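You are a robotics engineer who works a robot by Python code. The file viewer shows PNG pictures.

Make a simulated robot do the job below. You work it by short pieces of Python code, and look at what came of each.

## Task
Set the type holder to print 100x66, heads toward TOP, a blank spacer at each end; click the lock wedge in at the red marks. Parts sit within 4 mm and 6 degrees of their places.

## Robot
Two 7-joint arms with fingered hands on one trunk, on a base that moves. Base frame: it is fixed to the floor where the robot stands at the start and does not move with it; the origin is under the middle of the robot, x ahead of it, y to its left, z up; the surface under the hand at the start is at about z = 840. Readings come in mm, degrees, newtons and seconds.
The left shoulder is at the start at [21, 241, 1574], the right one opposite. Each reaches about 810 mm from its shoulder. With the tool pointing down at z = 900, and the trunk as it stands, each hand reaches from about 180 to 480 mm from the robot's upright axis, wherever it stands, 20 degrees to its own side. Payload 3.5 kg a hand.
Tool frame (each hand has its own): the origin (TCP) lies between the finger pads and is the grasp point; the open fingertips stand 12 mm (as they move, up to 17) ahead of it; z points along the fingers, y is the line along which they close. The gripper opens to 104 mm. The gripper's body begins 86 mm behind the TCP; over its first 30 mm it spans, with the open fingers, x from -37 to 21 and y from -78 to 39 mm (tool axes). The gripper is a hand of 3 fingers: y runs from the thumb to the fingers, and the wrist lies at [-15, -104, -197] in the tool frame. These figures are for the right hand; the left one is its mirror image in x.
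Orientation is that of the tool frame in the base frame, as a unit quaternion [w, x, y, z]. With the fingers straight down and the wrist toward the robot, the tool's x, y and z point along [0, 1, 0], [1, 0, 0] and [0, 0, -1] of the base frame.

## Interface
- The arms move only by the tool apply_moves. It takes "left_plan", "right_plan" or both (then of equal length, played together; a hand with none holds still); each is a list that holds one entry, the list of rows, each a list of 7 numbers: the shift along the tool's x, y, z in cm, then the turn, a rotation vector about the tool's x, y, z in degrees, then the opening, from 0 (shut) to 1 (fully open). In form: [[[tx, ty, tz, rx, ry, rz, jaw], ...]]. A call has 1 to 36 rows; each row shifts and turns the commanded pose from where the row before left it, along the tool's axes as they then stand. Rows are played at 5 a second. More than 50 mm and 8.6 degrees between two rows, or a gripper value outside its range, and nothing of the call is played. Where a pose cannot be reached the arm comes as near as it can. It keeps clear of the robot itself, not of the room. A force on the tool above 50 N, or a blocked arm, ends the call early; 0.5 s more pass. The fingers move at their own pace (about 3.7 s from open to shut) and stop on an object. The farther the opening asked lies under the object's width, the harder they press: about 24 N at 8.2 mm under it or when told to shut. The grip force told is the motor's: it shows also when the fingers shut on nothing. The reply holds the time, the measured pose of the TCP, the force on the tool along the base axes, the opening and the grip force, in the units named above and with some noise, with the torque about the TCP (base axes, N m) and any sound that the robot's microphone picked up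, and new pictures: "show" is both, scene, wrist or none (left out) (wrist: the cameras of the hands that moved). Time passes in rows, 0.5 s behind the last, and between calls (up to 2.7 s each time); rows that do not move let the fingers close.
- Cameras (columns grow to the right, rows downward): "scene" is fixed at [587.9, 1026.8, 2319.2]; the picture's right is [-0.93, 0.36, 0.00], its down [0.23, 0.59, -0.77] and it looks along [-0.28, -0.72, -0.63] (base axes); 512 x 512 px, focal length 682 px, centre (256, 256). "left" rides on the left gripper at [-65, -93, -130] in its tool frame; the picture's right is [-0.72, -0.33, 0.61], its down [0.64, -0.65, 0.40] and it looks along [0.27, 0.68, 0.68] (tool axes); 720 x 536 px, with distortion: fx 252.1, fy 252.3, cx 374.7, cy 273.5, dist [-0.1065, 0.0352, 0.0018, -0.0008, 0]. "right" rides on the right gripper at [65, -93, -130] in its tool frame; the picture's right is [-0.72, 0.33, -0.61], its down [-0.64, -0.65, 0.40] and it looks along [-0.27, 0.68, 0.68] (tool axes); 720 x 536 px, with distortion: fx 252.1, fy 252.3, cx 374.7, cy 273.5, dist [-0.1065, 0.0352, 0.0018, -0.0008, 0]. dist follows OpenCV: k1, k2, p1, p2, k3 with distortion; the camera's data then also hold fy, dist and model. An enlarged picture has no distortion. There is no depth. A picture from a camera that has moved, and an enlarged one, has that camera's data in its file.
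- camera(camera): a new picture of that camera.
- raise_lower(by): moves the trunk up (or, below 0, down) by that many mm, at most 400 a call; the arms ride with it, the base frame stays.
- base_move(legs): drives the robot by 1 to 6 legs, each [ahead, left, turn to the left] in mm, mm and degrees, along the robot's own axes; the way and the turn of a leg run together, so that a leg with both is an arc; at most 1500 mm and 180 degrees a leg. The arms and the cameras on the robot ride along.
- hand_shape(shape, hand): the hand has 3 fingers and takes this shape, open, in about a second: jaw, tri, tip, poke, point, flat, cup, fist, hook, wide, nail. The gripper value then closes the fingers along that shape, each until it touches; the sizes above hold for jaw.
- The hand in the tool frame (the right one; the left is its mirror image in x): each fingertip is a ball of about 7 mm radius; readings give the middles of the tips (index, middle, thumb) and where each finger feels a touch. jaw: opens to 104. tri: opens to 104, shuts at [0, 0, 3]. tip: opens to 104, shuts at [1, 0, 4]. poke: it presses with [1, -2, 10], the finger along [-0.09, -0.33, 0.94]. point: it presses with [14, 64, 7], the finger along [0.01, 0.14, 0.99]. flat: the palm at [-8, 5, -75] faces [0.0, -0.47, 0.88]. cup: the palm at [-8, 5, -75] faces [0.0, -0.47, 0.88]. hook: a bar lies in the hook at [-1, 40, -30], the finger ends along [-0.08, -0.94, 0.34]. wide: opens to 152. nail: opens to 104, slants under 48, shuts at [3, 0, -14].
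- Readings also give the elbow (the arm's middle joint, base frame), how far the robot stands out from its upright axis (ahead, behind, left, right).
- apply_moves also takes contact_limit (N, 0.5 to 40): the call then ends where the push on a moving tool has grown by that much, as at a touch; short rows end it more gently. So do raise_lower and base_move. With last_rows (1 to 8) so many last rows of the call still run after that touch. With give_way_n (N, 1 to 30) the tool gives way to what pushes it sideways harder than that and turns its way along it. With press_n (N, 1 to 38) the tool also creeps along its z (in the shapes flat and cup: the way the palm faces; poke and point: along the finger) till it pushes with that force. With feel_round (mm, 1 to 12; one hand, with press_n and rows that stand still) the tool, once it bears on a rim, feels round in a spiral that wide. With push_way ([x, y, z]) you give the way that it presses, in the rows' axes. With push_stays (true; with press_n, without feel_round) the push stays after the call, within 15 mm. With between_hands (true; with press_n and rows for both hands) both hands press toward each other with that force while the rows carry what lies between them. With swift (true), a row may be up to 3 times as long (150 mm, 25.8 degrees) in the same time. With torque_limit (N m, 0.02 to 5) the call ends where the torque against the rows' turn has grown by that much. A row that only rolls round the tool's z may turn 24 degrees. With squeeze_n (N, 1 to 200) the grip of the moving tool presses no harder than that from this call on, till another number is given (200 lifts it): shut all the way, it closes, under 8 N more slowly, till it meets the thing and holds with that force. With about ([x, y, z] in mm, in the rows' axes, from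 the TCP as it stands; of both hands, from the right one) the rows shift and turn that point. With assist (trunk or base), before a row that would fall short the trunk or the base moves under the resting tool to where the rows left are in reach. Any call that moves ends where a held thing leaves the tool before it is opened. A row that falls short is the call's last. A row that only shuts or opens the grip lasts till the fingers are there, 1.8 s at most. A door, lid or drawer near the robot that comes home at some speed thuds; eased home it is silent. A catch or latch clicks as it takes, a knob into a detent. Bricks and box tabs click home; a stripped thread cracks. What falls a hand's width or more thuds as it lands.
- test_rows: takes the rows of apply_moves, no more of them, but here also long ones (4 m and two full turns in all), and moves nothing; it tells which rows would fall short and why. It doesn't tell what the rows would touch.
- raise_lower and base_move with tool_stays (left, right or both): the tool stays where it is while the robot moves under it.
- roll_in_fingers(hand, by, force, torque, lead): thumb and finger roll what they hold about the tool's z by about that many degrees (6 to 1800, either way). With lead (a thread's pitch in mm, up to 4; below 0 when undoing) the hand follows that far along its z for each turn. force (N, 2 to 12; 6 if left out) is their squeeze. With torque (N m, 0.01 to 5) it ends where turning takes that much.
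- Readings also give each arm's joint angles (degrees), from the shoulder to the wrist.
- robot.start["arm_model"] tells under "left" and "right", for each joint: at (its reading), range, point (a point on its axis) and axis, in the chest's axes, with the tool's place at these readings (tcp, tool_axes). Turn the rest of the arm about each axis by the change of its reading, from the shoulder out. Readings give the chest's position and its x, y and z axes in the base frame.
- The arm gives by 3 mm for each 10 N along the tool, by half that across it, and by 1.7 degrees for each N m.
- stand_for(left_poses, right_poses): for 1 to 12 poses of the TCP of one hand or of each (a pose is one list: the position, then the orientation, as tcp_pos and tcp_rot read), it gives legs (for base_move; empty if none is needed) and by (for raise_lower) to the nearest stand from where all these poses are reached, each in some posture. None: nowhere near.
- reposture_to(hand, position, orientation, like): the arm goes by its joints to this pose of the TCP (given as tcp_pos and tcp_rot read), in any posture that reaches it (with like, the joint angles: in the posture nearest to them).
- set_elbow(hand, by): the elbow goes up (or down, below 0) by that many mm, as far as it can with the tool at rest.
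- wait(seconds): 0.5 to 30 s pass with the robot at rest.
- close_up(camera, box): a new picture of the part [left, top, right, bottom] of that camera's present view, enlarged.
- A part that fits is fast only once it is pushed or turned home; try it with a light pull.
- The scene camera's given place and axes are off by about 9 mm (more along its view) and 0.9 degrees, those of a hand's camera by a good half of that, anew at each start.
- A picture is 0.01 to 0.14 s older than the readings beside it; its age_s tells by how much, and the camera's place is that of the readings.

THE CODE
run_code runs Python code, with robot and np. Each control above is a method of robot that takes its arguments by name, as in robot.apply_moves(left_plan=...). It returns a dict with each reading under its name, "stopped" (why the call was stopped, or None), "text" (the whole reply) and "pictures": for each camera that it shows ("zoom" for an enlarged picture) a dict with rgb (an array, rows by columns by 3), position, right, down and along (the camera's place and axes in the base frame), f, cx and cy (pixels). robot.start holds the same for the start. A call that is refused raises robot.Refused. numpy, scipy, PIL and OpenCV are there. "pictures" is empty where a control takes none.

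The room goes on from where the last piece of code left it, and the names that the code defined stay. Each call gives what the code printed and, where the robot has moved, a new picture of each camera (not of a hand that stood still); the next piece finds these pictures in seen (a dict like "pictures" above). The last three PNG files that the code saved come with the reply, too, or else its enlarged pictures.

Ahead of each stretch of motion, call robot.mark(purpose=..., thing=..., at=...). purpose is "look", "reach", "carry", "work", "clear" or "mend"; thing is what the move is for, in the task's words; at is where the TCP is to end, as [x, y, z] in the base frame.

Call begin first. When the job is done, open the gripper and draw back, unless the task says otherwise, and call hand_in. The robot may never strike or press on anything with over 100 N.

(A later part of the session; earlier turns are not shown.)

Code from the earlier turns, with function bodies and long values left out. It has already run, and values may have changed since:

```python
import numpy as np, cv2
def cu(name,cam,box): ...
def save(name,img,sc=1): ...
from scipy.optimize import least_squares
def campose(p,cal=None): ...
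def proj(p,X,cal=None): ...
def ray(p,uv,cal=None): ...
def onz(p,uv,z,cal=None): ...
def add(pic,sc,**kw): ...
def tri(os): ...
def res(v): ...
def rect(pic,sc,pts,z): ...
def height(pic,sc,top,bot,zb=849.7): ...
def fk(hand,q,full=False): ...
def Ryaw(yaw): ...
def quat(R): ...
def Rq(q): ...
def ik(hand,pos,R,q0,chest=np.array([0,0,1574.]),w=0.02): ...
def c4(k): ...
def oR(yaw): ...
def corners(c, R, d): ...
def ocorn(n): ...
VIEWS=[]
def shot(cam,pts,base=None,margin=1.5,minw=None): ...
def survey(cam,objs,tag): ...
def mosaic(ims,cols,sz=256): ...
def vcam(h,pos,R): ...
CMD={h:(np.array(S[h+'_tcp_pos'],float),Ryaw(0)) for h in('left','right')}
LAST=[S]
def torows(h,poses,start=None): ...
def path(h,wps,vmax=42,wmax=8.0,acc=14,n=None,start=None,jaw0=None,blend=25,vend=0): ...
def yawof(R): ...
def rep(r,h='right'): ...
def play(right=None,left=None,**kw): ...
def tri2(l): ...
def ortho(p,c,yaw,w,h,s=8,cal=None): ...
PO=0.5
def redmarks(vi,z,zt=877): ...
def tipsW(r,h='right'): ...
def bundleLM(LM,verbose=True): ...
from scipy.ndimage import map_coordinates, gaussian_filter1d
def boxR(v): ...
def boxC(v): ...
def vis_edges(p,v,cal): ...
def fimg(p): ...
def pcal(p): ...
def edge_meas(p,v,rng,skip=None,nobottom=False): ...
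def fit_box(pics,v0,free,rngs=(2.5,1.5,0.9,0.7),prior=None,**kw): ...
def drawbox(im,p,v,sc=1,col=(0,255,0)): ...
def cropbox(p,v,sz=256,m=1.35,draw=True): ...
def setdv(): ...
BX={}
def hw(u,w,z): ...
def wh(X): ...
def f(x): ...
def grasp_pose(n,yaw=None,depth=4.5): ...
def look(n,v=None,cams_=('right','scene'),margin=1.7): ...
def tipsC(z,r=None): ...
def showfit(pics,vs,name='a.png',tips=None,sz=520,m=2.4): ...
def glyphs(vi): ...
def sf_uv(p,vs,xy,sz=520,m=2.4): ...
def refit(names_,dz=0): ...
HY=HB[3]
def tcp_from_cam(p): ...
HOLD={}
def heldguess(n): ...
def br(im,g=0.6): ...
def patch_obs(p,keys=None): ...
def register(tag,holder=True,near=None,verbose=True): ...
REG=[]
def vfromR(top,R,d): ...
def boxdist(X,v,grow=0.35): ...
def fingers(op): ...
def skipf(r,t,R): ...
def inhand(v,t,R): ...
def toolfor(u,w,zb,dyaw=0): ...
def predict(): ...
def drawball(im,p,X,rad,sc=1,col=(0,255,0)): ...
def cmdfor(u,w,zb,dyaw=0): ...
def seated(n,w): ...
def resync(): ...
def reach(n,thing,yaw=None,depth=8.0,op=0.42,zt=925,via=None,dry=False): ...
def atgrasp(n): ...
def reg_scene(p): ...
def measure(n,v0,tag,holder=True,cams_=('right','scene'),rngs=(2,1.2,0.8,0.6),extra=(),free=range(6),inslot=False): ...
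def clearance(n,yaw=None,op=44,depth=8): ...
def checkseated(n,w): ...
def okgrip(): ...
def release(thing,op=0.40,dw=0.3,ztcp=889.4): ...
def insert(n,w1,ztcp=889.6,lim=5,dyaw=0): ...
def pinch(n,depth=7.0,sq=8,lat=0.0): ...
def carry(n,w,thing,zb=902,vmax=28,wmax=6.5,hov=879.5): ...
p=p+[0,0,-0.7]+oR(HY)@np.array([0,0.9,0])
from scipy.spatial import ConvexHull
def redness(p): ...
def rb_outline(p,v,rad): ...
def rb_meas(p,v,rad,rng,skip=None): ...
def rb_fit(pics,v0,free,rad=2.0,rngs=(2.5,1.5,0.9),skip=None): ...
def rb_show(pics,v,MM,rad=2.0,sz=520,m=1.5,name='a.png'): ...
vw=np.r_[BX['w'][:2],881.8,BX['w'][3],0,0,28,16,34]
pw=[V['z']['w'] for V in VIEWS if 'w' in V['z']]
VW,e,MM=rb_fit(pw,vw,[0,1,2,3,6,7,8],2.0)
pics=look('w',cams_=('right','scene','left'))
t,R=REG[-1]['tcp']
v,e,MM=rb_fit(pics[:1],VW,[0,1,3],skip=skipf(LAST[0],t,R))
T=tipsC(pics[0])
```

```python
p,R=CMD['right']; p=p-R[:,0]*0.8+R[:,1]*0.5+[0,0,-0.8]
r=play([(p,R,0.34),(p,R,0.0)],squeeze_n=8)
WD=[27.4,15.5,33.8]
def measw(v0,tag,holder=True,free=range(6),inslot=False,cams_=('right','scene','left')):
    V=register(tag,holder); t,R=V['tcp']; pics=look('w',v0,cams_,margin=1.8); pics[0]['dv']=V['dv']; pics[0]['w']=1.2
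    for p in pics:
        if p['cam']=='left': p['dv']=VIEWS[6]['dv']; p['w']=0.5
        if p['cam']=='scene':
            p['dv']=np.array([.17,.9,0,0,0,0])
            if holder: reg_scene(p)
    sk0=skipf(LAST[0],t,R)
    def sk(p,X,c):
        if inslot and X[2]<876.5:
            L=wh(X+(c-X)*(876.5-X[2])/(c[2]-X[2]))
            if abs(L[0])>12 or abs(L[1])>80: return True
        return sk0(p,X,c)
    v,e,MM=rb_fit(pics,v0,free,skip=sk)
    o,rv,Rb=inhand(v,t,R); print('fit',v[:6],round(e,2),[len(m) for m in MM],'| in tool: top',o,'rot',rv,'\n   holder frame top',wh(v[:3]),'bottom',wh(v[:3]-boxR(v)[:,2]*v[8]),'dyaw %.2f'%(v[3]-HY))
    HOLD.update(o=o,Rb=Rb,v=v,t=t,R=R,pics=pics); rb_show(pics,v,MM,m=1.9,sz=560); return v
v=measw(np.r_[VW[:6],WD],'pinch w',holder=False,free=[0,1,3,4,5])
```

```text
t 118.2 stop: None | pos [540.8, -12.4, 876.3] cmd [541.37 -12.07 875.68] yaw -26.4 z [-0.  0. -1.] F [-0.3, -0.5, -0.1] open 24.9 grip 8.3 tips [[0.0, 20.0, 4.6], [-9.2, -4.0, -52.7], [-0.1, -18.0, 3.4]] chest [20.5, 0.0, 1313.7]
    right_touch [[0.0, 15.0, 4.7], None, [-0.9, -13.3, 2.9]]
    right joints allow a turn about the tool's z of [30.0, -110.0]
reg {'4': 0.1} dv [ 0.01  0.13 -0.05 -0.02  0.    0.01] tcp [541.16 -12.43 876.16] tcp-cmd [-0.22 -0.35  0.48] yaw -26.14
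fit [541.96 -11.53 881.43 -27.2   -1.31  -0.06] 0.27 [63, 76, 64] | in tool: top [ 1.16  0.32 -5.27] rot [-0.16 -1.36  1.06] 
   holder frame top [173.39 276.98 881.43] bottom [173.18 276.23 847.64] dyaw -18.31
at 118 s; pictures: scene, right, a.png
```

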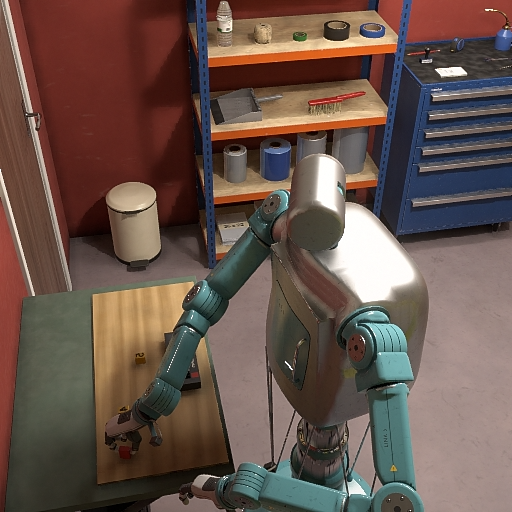

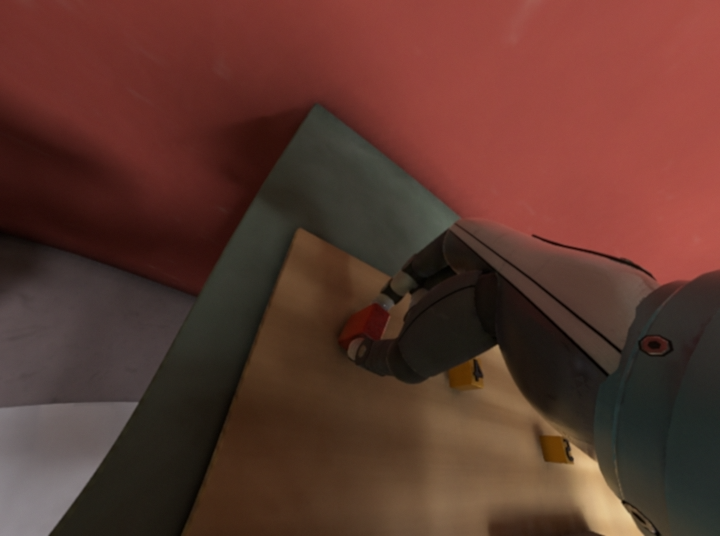

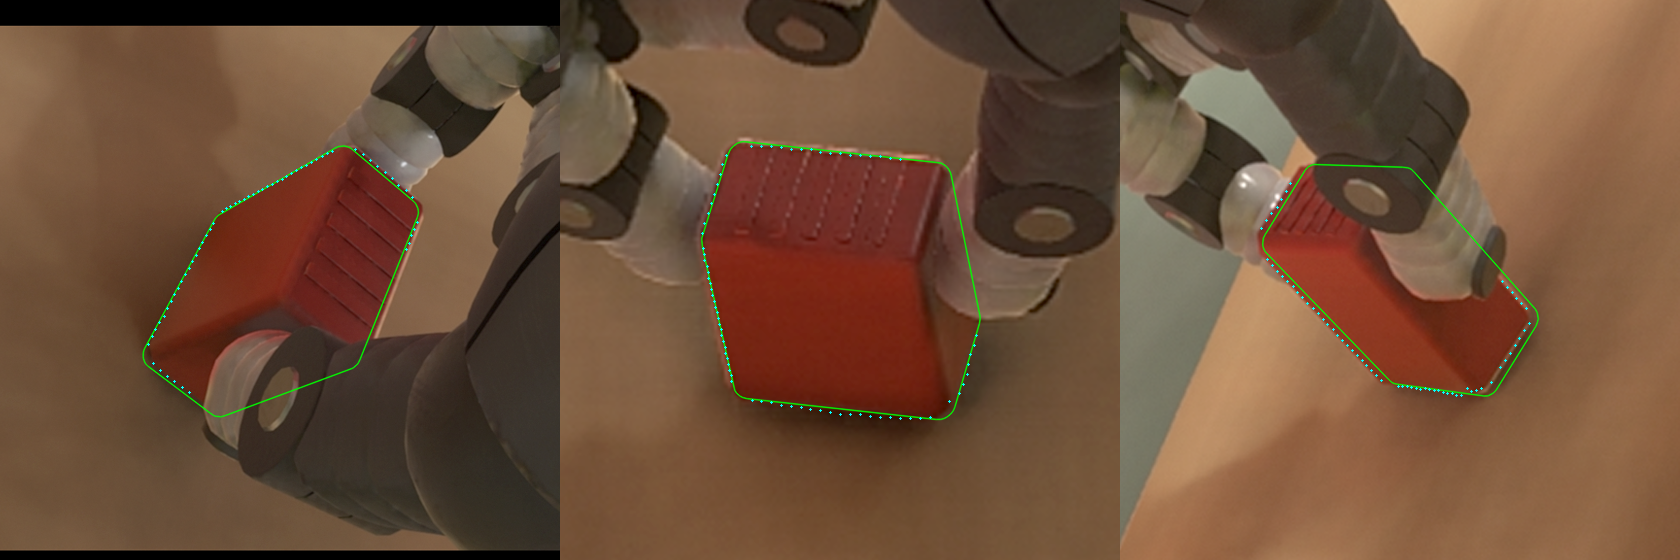

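```python
HOLD['Rb']=np.round(HOLD['Rb']); HOLD['o']=np.array([0.6,0.6,-5.3])
p,R=CMD['right']; tg,Rt=toolfor(0,72.8,889.5)
ps=path('right',[(np.r_[p[:2],tg[2]+4],R,0),(tg+[0,0,13],Rt,0),(tg,Rt,0)],acc=7,blend=12,vmax=26,wmax=6)
t=robot.test_rows(right_plan=[torows('right',ps)])['text']; print(len(ps),t)
if t.startswith('every'):
    robot.mark(purpose='carry',thing='lock wedge',at=toolfor(0,73,864)[0].tolist())
    r=play(ps)
    if not r['stopped']: v=measw(predict(),'hover w',cams_=('right','scene'))
```

```text
16 every row is in reach
right fingertips at the last pose, as now bent (base frame): [[358.0, -190.0, 915.0], [333.0, -196.0, 972.0], [320.0, -185.0, 916.0]]
t 121.9 stop: None | pos [337.0, -188.0, 920.4] cmd [ 338.41 -186.95  918.35] yaw -9.2 z [-0.  0. -1.] F [-0.5, 0.1, -0.7] open 24.4 grip 8.0 tips [[0.0, 20.0, 4.6], [-8.7, -2.3, -58.4], [-0.1, -18.0, 3.4]] chest [20.7, 0.1, 1313.3]
    right_touch [[-0.2, 14.9, 3.8], None, [0.2, -12.4, 3.6]]
    right joints allow a turn about the tool's z of [30.0, -290.0]
reg {'4': 0.5, 'mN': 0.2, 'TYPE': 0.4, 'READS': 0.2, 'MIR': 0.2, 'ROR': 0.3} dv [-1.28 -0.38 -0.22  0.11 -0.02  0.07] tcp [ 337.8  -187.07  918.51] tcp-cmd [-0.6  -0.12  0.16] yaw -9.07
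scene shift [0.28 1.24] 2
fit [ 339.15 -186.77  923.56  -11.17   -0.53    1.02] 0.12 [49, 82] | in tool: top [ 0.51  1.28 -5.06] rot [ 0.99 -0.56  2.1 ] 
   holder frame top [  0.1   72.49 923.56] bottom [ -0.51  72.21 889.77] dyaw -2.28
at 122 s; pictures: scene, right, a.png
```

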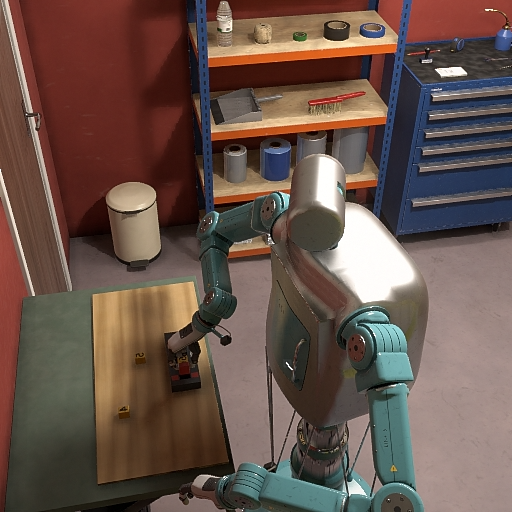

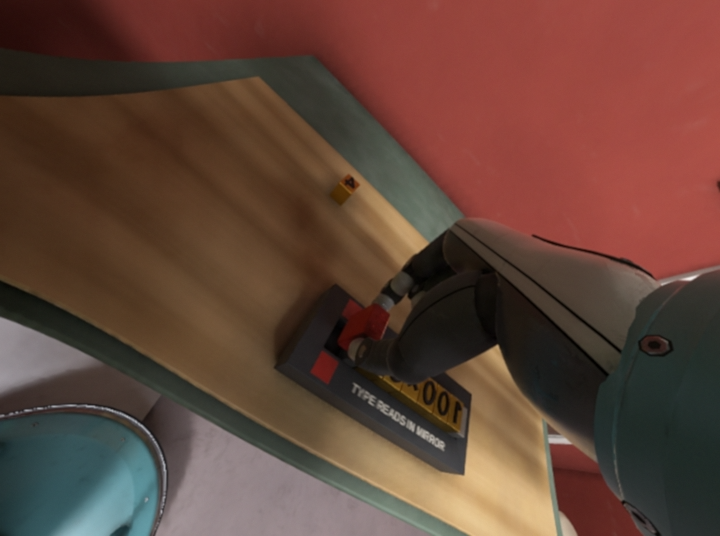

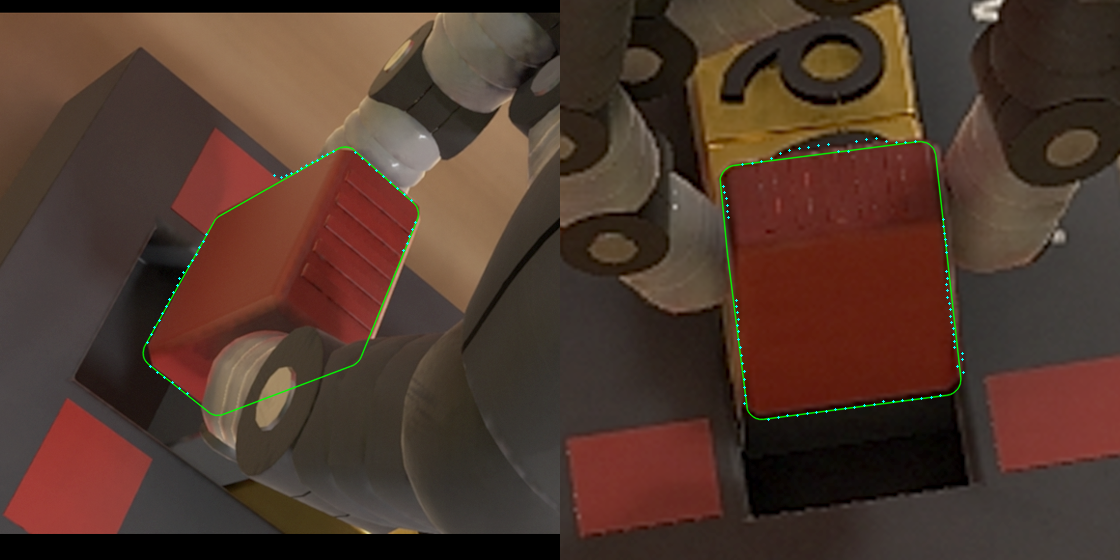

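```python
ps=[(*cmdfor(0,w,z-0.35,-0.7),0) for w,z in[(73.2,888),(73.2,884),(73.0,880),(72.8,876.5),(72.8,873.5),(72.8,870),(72.9,867),(72.9,864.5)]]
r=play(ps,contact_limit=4); print(r['text'][-300:])
v=measw(predict(),'in w',cams_=('right','scene'),inslot=True)
```

```text
t 123.8 stop: None | pos [337.2, -186.6, 894.1] cmd [ 338.47 -186.54  893.06] yaw -7.4 z [ 0.01  0.   -1.  ] F [-0.3, -0.8, -0.4] open 24.4 grip 7.7 tips [[0.0, 20.0, 4.6], [-8.7, -2.3, -58.4], [-0.1, -18.0, 3.4]] chest [20.6, 0.0, 1313.3]
    right_touch [[0.2, 14.9, 3.6], None, [-0.2, -13.7, 2.6]]
    right joints allow a turn about the tool's z of [40.0, -70.0]
ight joints allow a turn about the tool's z of: [40.0, -70.0]
trunk travel left (down, up): [-409.0, 345.0]
robot x, y, heading: [0.3, -1.8, -0.2]
stands out: [464.0, 240.0, 575.0, 521.0]
chest position: [20.6, 0.0, 1313.3]
chest axes: [[0.9984, 0.0, -0.0572], [0.0, 1.0, 0.0], [0.0572, 0.0, 0.9984]]
reg {'4': 0.1, 'mN': 1.5, 'TYPE': 1.0, 'READS': 0.6, 'MIR': 0.0, 'ROR': 0.3} dv [-0.42 -0.39  0.41  0.04 -0.03  0.2 ] tcp [ 337.75 -185.83  893.9 ] tcp-cmd [-0.72  0.71  0.84] yaw -7.37
scene shift [-0.19  1.29] 1
fit [ 338.67 -185.95  898.86   -7.45    0.75   -1.93] 0.12 [31, 43] | in tool: top [ 0.04  1.   -4.94] rot [-1.09  0.38  0.08] 
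   holder frame top [ -0.49  73.23 898.86] bottom [  0.64  73.7  865.08] dyaw 1.44
at 124 s; pictures: scene, right, a.png
```

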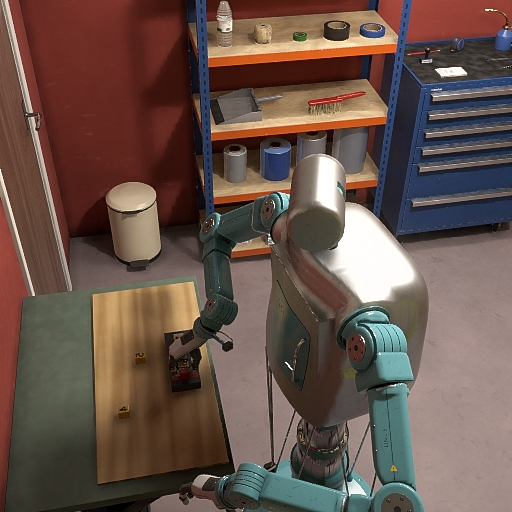

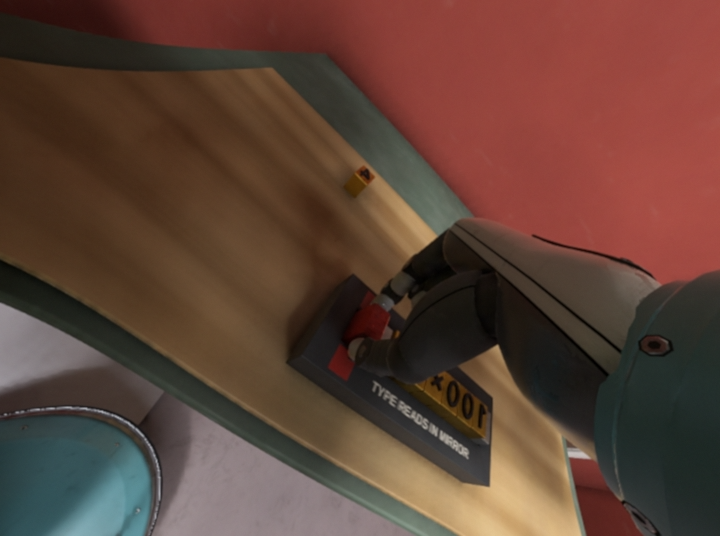

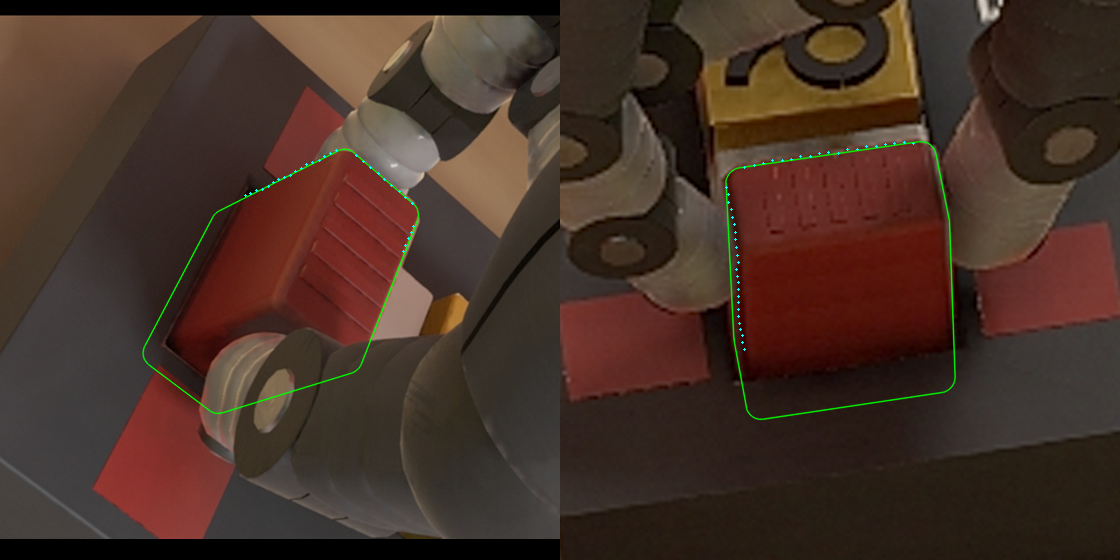

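```python
p,R=CMD['right']
robot.mark(purpose='work',thing='lock wedge',at=(p+[0,0,-1.5]).tolist())
r=play([(p,R,0.0)]*6,squeeze_n=18,press_n=15); print(r['text'])
```

```text
t 125.2 stop: None | pos [338.6, -185.7, 891.8] cmd [ 338.6 -185.7  891.8] yaw -7.5 z [ 0.02  0.01 -1.  ] F [-4.7, -3.0, 15.9] open 24.6 grip 18.1 tips [[0.6, 19.2, 2.7], [-8.7, -2.3, -58.4], [-0.1, -18.0, 3.4]] chest [19.8, -0.9, 1314.8]
    left_mean force [0.03, 0.12, 0.09]
    right_mean force [-2.63, -1.83, 11.94]
    right_touch [[0.0, 15.5, 3.4], None, [-0.4, -13.1, 3.1]]
    right joints allow a turn about the tool's z of [70.0, -70.0]
    heard snap
clock: 125.2
left_tcp_pos: [399.9, 248.3, 943.2]
left_tcp_rot: [0.001, 0.94, 0.342, 0.001]
left_wrist_force: [-0.3, 0.3, 0.4]
left_mean force: [0.03, 0.12, 0.09]
left_moment: [-0.01, 0.01, 0.02]
left_opening: 103.7
left_gripper_force: 0.0
left_shape: jaw
left_fingertips: [[-5.6, 58.8, 2.4], [10.7, 59.1, 3.7], [-0.3, -59.3, 2.5]]
left_joint angles: [24.2, 62.4, -40.8, 114.4, 67.5, -49.7, -13.1]
left_elbow: [118.6, 500.3, 1173.6]
right_tcp_pos: [338.6, -185.7, 891.8]
right_tcp_rot: [0.005, 0.752, 0.659, 0.01]
right_wrist_force: [-4.7, -3.0, 15.9]
right_mean force: [-2.63, -1.83, 11.94]
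right_moment: [-0.01, 0.08, -0.08]
right_opening: 24.6
right_gripper_force: 18.1
right_shape: tip
right_fingertips: [[0.6, 19.2, 2.7], [-8.7, -2.3, -58.4], [-0.1, -18.0, 3.4]]
right_touch: [[0.0, 15.5, 3.4], -, [-0.4, -13.1, 3.1]]
right_joint angles: [29.3, 49.6, -74.6, 129.4, -0.8, -82.9, 86.5]
right_elbow: [140.9, -451.0, 1121.7]
right joints allow a turn about the tool's z of: [70.0, -70.0]
trunk travel left (down, up): [-409.0, 345.0]
robot x, y, heading: [0.3, -1.8, -0.2]
stands out: [464.0, 240.0, 575.0, 520.0]
chest position: [19.8, -0.9, 1314.8]
chest axes: [[0.9984, 0.0, -0.0562], [0.0, 1.0, -0.0001], [0.0562, 0.0001, 0.9984]]
heard: snap
at 125 s; pictures: scene, right
```

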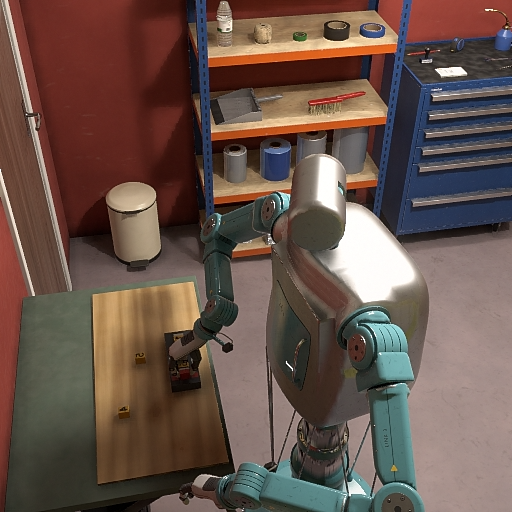

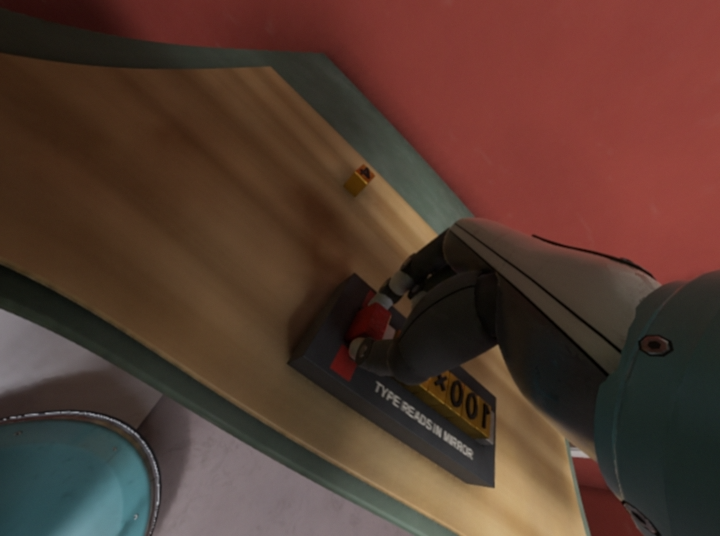

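```python
print(robot.test_rows(right_plan=[[[0,0,0,0,0,0,0.0]]])['text']); print(tipsW(LAST[0]))
v=measw(HOLD['v']-np.r_[0,0,1,0,0,0,0,0,0],'pressed',cams_=('right','scene'),inslot=True)
```

```text
every row is in reach
right fingertips at the last pose, as now bent (base frame): [[357.0, -188.0, 882.0], [333.0, -196.0, 943.0], [321.0, -184.0, 881.0]]
[[ 357.77 -187.61  889.5 ]
 [ 333.92 -194.35  950.06]
 [ 320.82 -183.42  888.03]]
reg {'4': 0.2, 'mN': 1.7, 'TYPE': 1.1, 'READS': 0.7, 'MIR': 0.1, 'ROR': 0.4} dv [-1.27 -0.54 -0.39  0.02 -0.03  0.11] tcp [ 338.52 -186.09  890.47] tcp-cmd [-0.08 -0.39 -1.33] yaw -7.62
fit [ 339.63 -185.38  898.22  -10.81    2.99    4.37] 0.1 [30, 36] | in tool: top [ 0.92  1.18 -7.72] rot [5.53 2.52 3.25] 
   holder frame top [  0.37  73.94 898.22] bottom [ -2.15  75.78 864.57] dyaw -1.92
at 125 s; pictures: scene, a.png
```

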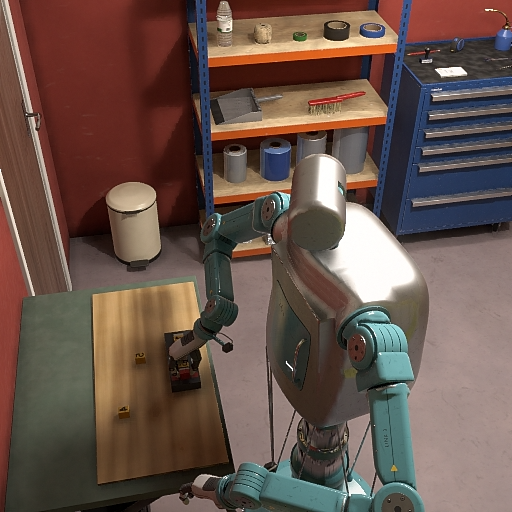

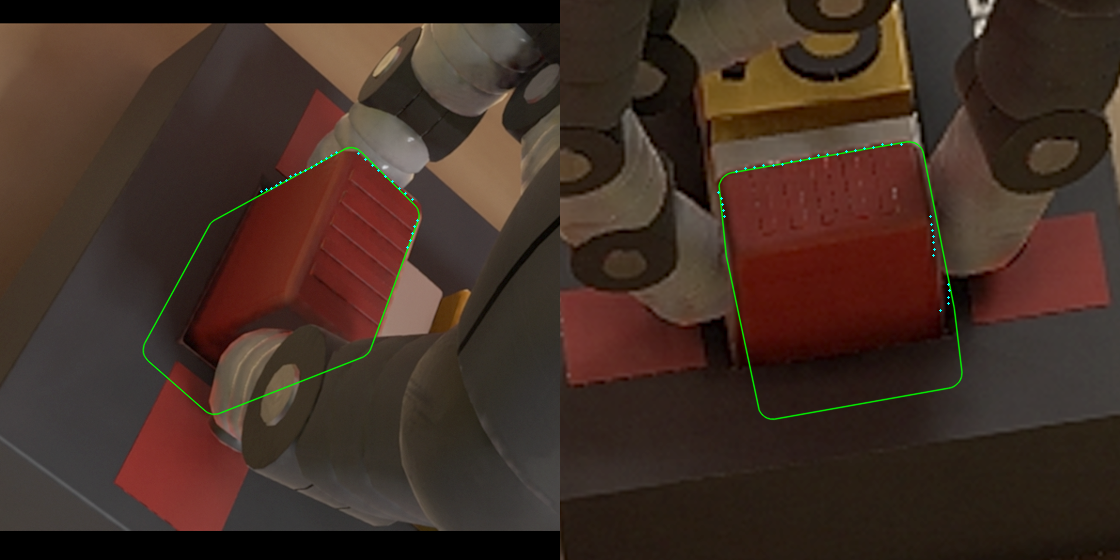

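```python
R=CMD['right'][1]; p=np.array([338.3,-186.2,884.6]); CMD['right']=(p,R)
robot.mark(purpose='work',thing='lock wedge',at=(p+[0,0,9.8]).tolist())
r=play([(p+[0,0,z],R,0.0) for z in (4,7.5,9.8,9.8,9.8,9.8)])
v=measw(np.r_[hw(0,73.5,897.8),HY,0,0,WD],'pull',cams_=('right','scene'),inslot=True,free=[0,1,2,3])
```

```text
t 126.5 stop: None | pos [337.4, -187.5, 893.3] cmd [ 338.3 -186.2  894.4] yaw -7.5 z [ 0.02  0.01 -1.  ] F [-0.3, -0.9, -4.3] open 24.3 grip 18.0 tips [[2.3, 18.9, 4.2], [-8.7, -2.3, -58.4], [0.9, -17.9, 3.4]] chest [20.4, -0.8, 1314.1]
    left_mean force [-0.02, 0.38, -0.18]
    right_mean force [0.24, -0.58, -3.52]
    right_touch [[1.8, 14.5, 4.3], None, [1.3, -12.9, 3.1]]
    right joints allow a turn about the tool's z of [40.0, -80.0]
reg {'4': 0.2, 'mN': 1.6, 'TYPE': 0.6, 'READS': 0.3, 'MIR': 0.2, 'ROR': 0.0} dv [ 0.57  0.16 -0.12 -0.1   0.04  0.1 ] tcp [ 338.18 -186.87  892.1 ] tcp-cmd [-0.12 -0.67 -2.3 ] yaw -7.50
fit [ 338.79 -185.22  898.02   -7.38    0.      0.  ] 0.1 [30, 37] | in tool: top [ 1.75  0.5  -5.9 ] rot [ 0.99 -0.34 -0.12] 
   holder frame top [ -0.49  73.97 898.02] bottom [ -0.49  73.97 864.22] dyaw 1.52
at 127 s; pictures: scene, a.png
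```

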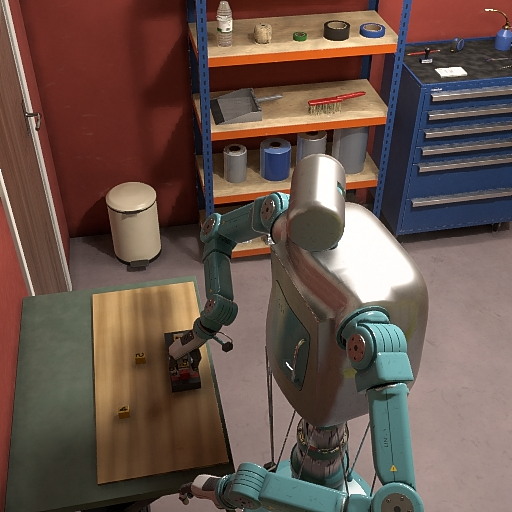

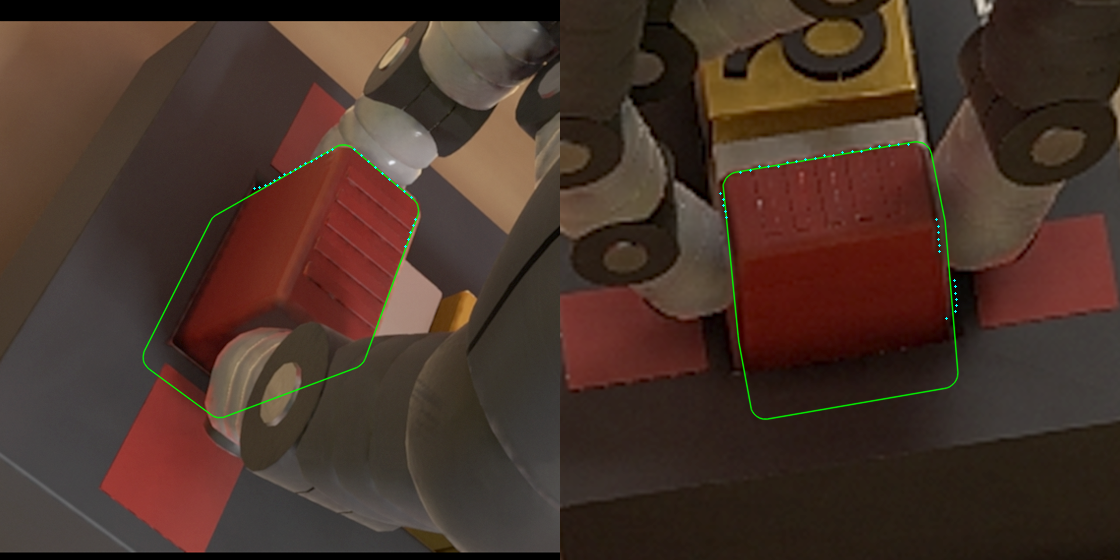

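```python
p,R=CMD['right']; end=np.array([350,-345,1030.])
robot.mark(purpose='clear',thing='lock wedge',at=end.tolist())
p=p+[0,0,-1.5]
ps=[(p,R,0.2),(p,R,0.45)]+path('right',[(p+[0,0,55],R,0.62),(end,Ryaw(-5),0.85)],start=(p,R),jaw0=0.45,acc=10,blend=20)
t=robot.test_rows(right_plan=[torows('right',ps)])['text']; print(t)
if t.startswith('every'):
    r=play(ps)
    V=register('final')
    zs=shot('scene',boxC(BX['H']),margin=1.2); reg_scene(zs)
    zr=shot('right',np.array([hw(u,w,890) for u in(-40,40) for w in(-90,90)]),margin=1.1); zr['dv']=V['dv']
    a,_=ortho(zr,hw(0,0,889.6),HY,215,100,5,pcal(zr)); b_,_=ortho(zs,hw(0,0,889.6),HY,215,100,5,pcal(zs))
    save('a.png',br(np.vstack([a,b_]),0.75)); save('b.png',br(a[:,::-1],0.75))
```

```text
every row is in reach
right fingertips at the last pose, as now bent (base frame): [[369.0, -345.0, 1026.0], [346.0, -354.0, 1089.0], [332.0, -343.0, 1027.0]]
t 130.3 stop: None | pos [350.3, -346.4, 1031.1] cmd [ 350. -345. 1030.] yaw -4.9 z [ 0. -0. -1.] F [0.8, 0.6, -0.7] open 90.6 grip 0.1 tips [[-0.7, 52.6, 3.6], [-8.8, -3.2, -47.9], [-0.2, -52.2, 3.1]] chest [20.1, -0.6, 1314.4]
    right joints allow a turn about the tool's z of [100.0, -30.0]
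    heard pop
reg {'5': 1.4, '4': 1.2, 'mN': 0.3, 'TOP': 0.8, 'TYPE': 0.4, 'READS': 0.2, 'MIR': 0.2, 'ROR': 0.4} dv [-0.7  -1.17 -0.22 -0.   -0.01  0.1 ] tcp [ 350.38 -345.97 1030.59] tcp-cmd [ 0.38 -0.97  0.59] yaw -4.94
scene shift [0.46 1.17] 7
at 130 s; pictures: scene, right, a.png, b.png
```

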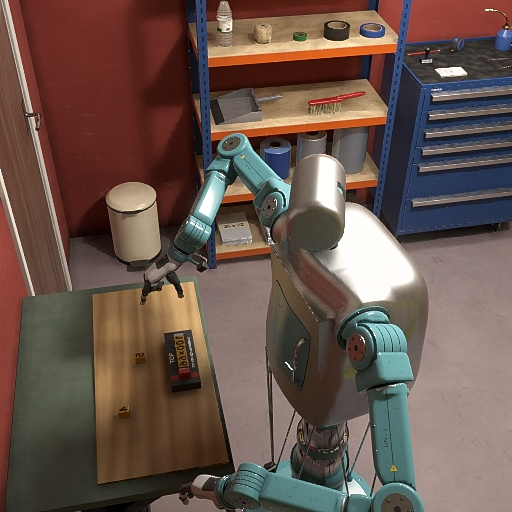

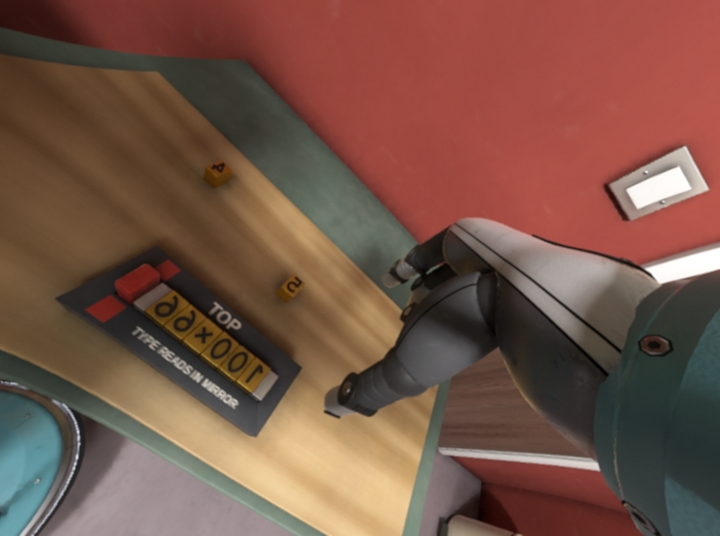

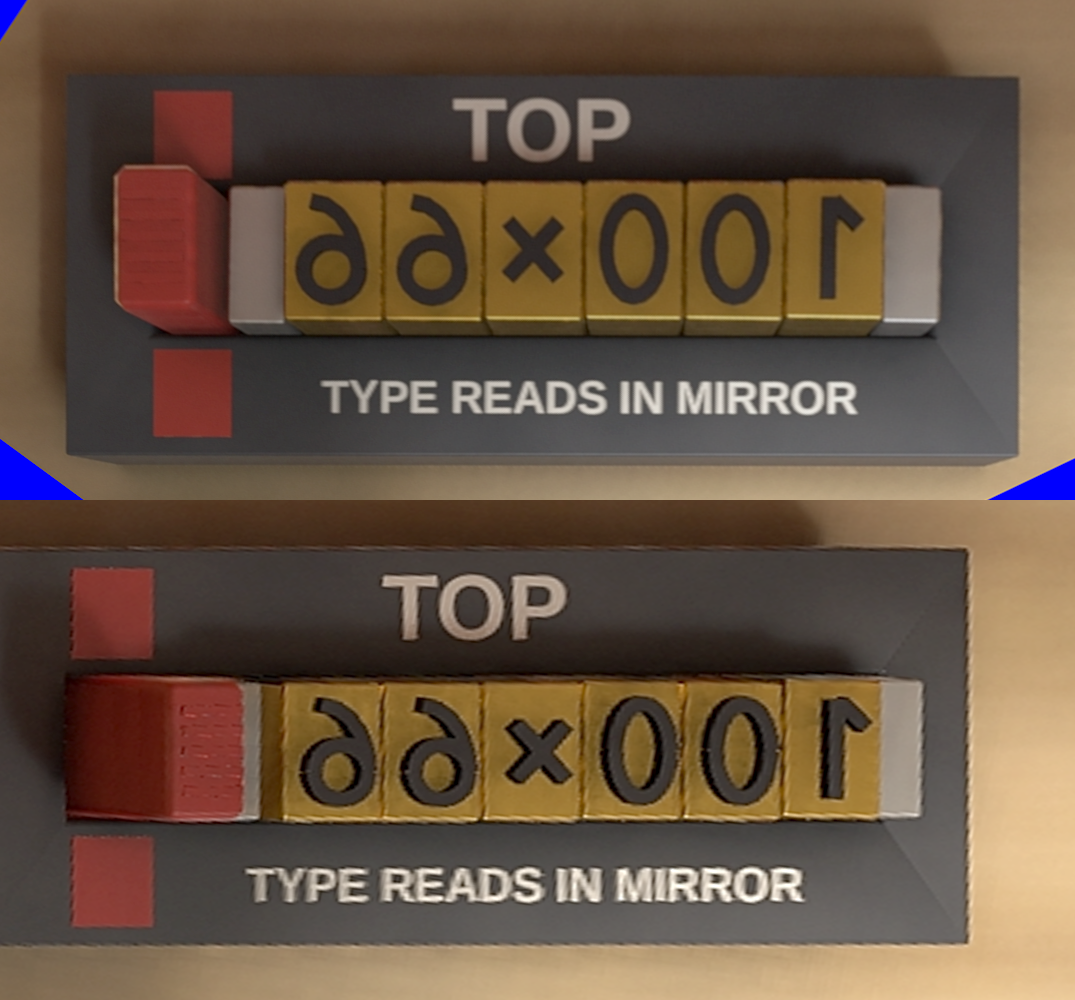

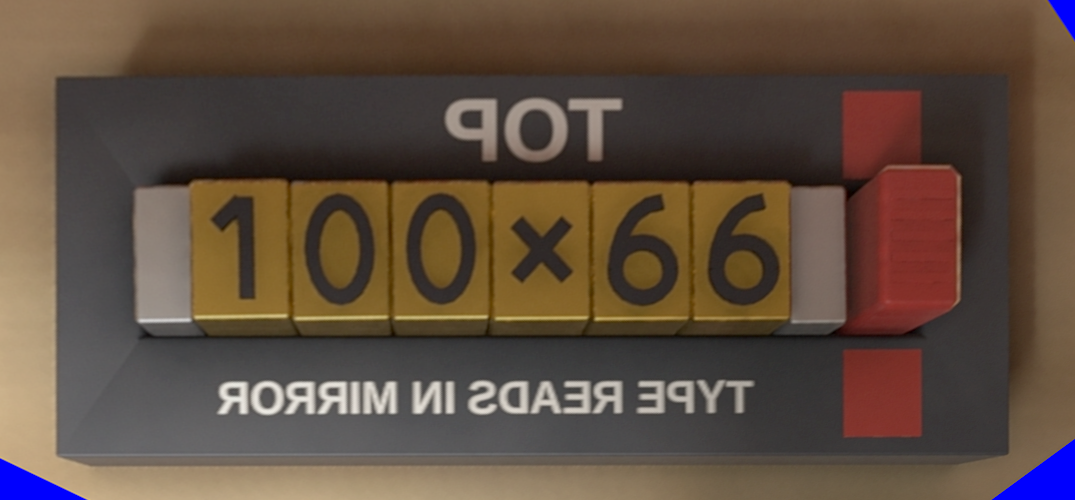

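```python
print(LAST[0]['text'][-120:])
v=measw(np.r_[hw(0,73.5,897.8),HY,0,0,WD],'after pop',cams_=('right','scene'),inslot=True,free=[0,1,2,3]); WV=v.copy()
v=measw(np.r_[hw(0,73.5,897.8),HY,0,0,WD],'after pop',cams_=('right','scene','left'),inslot=True)
```

```text
est position: [20.1, -0.6, 1314.4]
chest axes: [[0.9984, 0.0, -0.057], [0.0, 1.0, 0.0], [0.057, 0.0, 0.9984]]
heard: pop
reg {'5': 1.4, '4': 1.3, 'mN': 0.3, 'TOP': 0.8, 'TYPE': 0.4, 'READS': 0.2, 'MIR': 0.2, 'ROR': 0.4} dv [-0.7  -1.17 -0.22 -0.   -0.01  0.1 ] tcp [ 350.38 -345.97 1030.58] tcp-cmd [ 0.38 -0.97  0.58] yaw -4.94
scene shift [0.46 1.15] 7
fit [ 339.16 -185.95  898.3    -9.07    0.      0.  ] 0.2 [61, 60] | in tool: top [158.8  -25.42 131.78] rot [0.2  0.14 4.13] 
   holder frame top [ -0.01  73.3  898.3 ] bottom [ -0.01  73.3  864.5 ] dyaw -0.17
reg {'5': 1.4, '4': 1.2, 'mN': 0.3, 'TOP': 0.8, 'TYPE': 0.4, 'READS': 0.2, 'MIR': 0.2, 'ROR': 0.4} dv [-0.7  -1.17 -0.22 -0.   -0.01  0.1 ] tcp [ 350.38 -345.97 1030.58] tcp-cmd [ 0.38 -0.97  0.58] yaw -4.94
scene shift [0.46 1.15] 7
fit [ 338.89 -186.6   898.96  -10.05    6.56   -2.38] 0.2 [80, 62, 55] | in tool: top [158.13 -25.63 131.12] rot [-2.47  6.58  5.11] 
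   holder frame top [ -0.18  72.62 898.96] bottom [  1.3   76.45 865.41] dyaw -1.15
at 130 s; pictures: a.png
```

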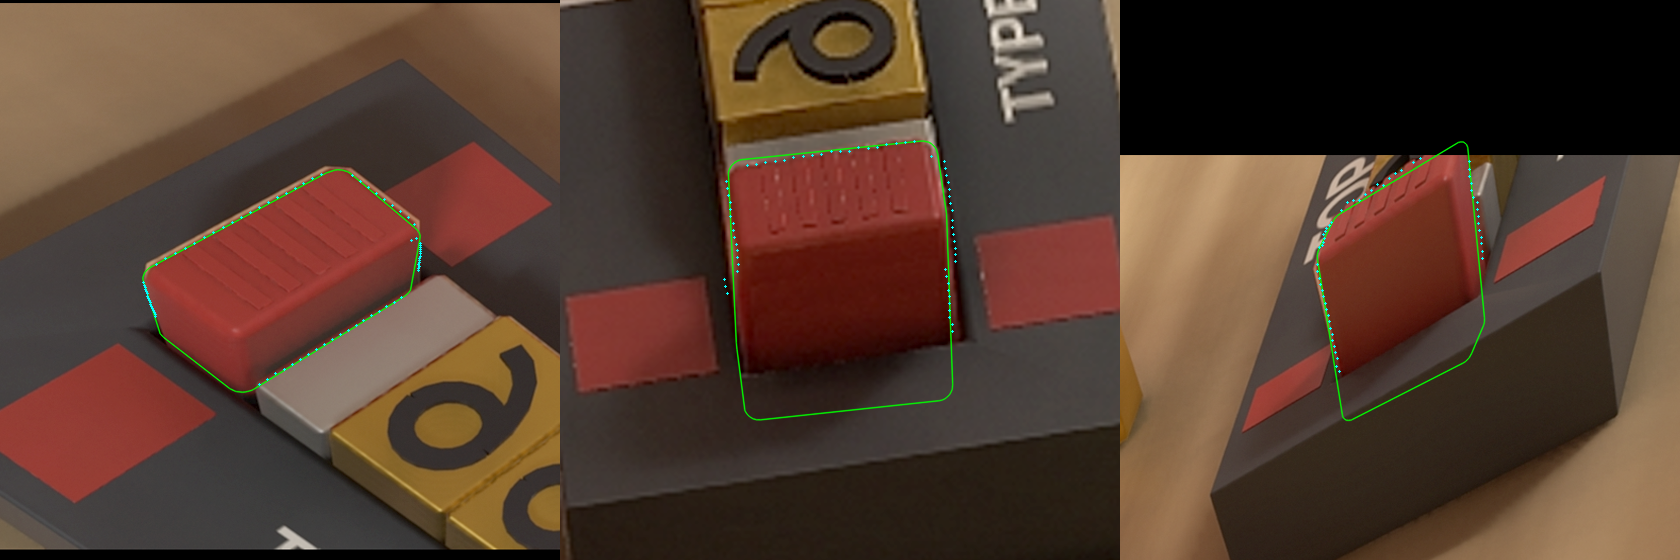

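```python
resync(); Rg=Ryaw(HY); g=hw(0,73.3,893.2)-Rg@np.array([0.2,0.0,0])
robot.mark(purpose='mend',thing='lock wedge',at=g.tolist())
ps=path('right',[(g+[0,0,48],Rg,0.40),(g,Rg,0.40)],acc=9,blend=18,jaw0=0.6)
t=robot.test_rows(right_plan=[torows('right',ps)])['text']; print(len(ps),t)
if t.startswith('every'):
    r=play(ps); V=register('at w2'); print(wh(V['tcp'][0]))
    pics=look('w',WV); pics[0]['dv']=V['dv']; reg_scene(pics[1]); showfit(pics,[WV],tips=tipsC(pics[0]))
```

```text
10 every row is in reach
right fingertips at the last pose, as now bent (base frame): [[390.0, -194.0, 888.0], [334.0, -194.0, 939.0], [288.0, -178.0, 889.0]]
t 132.6 stop: None | pos [338.6, -185.8, 892.1] cmd [ 339.14 -186.15  893.2 ] yaw -8.8 z [-0. -0. -1.] F [-0.8, 0.4, -0.6] open 41.3 grip 0.1 tips [[0.2, 28.1, 3.8], [-8.8, -3.2, -47.9], [0.0, -29.7, 2.8]] chest [20.2, -0.6, 1314.1]
    right joints allow a turn about the tool's z of [40.0, -80.0]
reg {'4': 0.4, 'TYPE': 0.5, 'READS': 0.2, 'MIR': 0.1, 'ROR': 0.3} dv [-1.98 -0.16 -0.08 -0.01  0.01  0.07] tcp [ 339.3  -185.35  891.68] tcp-cmd [ 0.16  0.8  -1.52] yaw -8.76
[  0.03  73.92 891.68]
scene shift [0.42 1.19] 1
at 133 s; pictures: scene, right, a.png
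```

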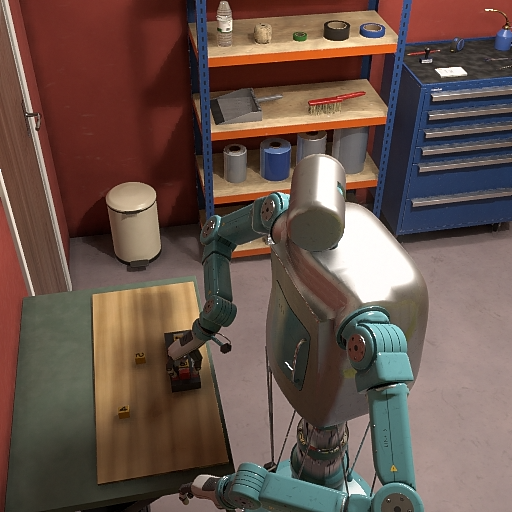

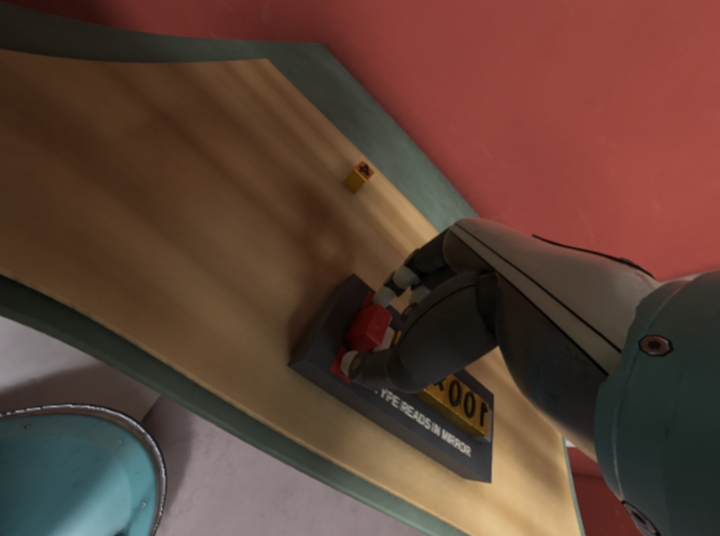

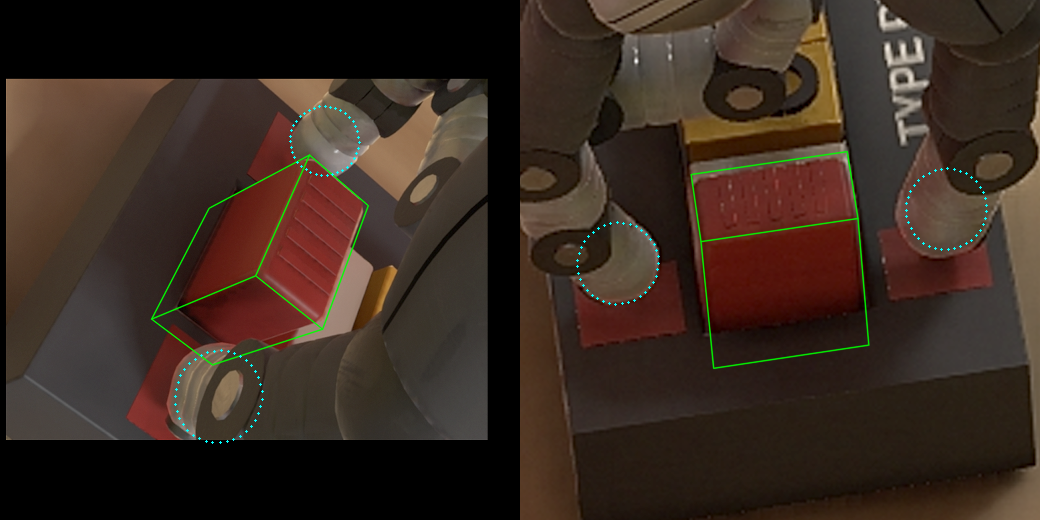

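```python
def wedge_pics():
    zs=shot('scene',boxC(WV),margin=2); zl=shot('left',boxC(WV),margin=2); zl['dv']=VIEWS[6]['dv']; return zs,zl
def wedge_shift(A,B):
    out=[]
    for a,b_ in zip(A,B):
        c=proj(a,hw(4,76,896),pcal(a))[0].astype(int); h=22 if a['cam']=='scene' else 30
        ppm=np.linalg.norm(proj(a,hw(0,73,897),pcal(a))-proj(a,hw(0,73,896),pcal(a)))
        ia=cv2.resize(np.pad(a['rgb'],((80,80),(80,80),(0,0)))[c[1]+80-h:c[1]+80+h,c[0]+80-h:c[0]+80+h],None,fx=4,fy=4,interpolation=cv2.INTER_CUBIC)
        ib=cv2.resize(np.pad(b_['rgb'],((80,80),(80,80),(0,0)))[c[1]+65-h:c[1]+95+h,c[0]+65-h:c[0]+95+h],None,fx=4,fy=4,interpolation=cv2.INTER_CUBIC)
        m=cv2.matchTemplate(ib,ia,cv2.TM_CCOEFF_NORMED); i,j=np.unravel_index(m.argmax(),m.shape); out.append((a['cam'],'up %.2f'%(-(i-60)/4/ppm),'right %.2f'%((j-60)/4/ppm),round(float(m.max()),2)))
    return out
A=wedge_pics()
p,R=CMD['right']; p=p+oR(HY)@np.array([0.3,-0.7,1.3])
r=play([(p,R,0.38),(p,R,0.0),(p,R,0.0),(p,R,0.0)],squeeze_n=8); B=wedge_pics(); print(wedge_shift(A,B)); PW=p.copy()
r=play([(p+[0,0,1.5],R,0.0)]*3); C=wedge_pics(); print(wedge_shift(B,C))
save('a.png',np.hstack([br(x[0]['rgb'][196:316,196:316]) for x in(A,B,C)]),4)
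```

```text
t 134.9 stop: None | pos [340.7, -186.7, 893.9] cmd [ 339.33 -186.89  894.5 ] yaw -8.8 z [ 0.  0. -1.] F [-0.5, 0.0, -0.2] open 24.9 grip 7.7 tips [[0.0, 19.1, 3.3], [-9.2, -4.1, -55.2], [0.2, -18.6, 3.4]] chest [20.1, -0.6, 1314.1]
    left_mean force [-0.06, 0.07, -0.28]
    right_mean force [-0.39, 0.24, 0.02]
    right_touch [[0.3, 14.5, 3.1], None, [0.1, -12.9, 2.9]]
    right joints allow a turn about the tool's z of [40.0, -80.0]
[('scene', 'up 0.17', 'right -1.20', 0.86), ('left', 'up -0.58', 'right -0.63', 0.9)]
t 135.7 stop: None | pos [338.9, -187.2, 894.3] cmd [ 339.33 -186.89  896.  ] yaw -8.8 z [ 0.  0. -1.] F [0.0, -0.5, -0.3] open 25.0 grip 8.0 tips [[-0.8, 20.1, 4.4], [-8.2, -3.2, -59.0], [0.3, -17.8, 2.6]] chest [20.2, -0.6, 1314.1]
    left_mean force [0.73, 0.09, -0.49]
    right_mean force [0.0, 0.12, -0.03]
    right_touch [[0.5, 15.9, 2.6], None, [0.1, -12.8, 2.4]]
    right joints allow a turn about the tool's z of [40.0, -80.0]
[('scene', 'up 1.37', 'right -0.51', 0.9), ('left', 'up 1.16', 'right 1.47', 0.79)]
at 136 s; pictures: scene, right, a.png
```

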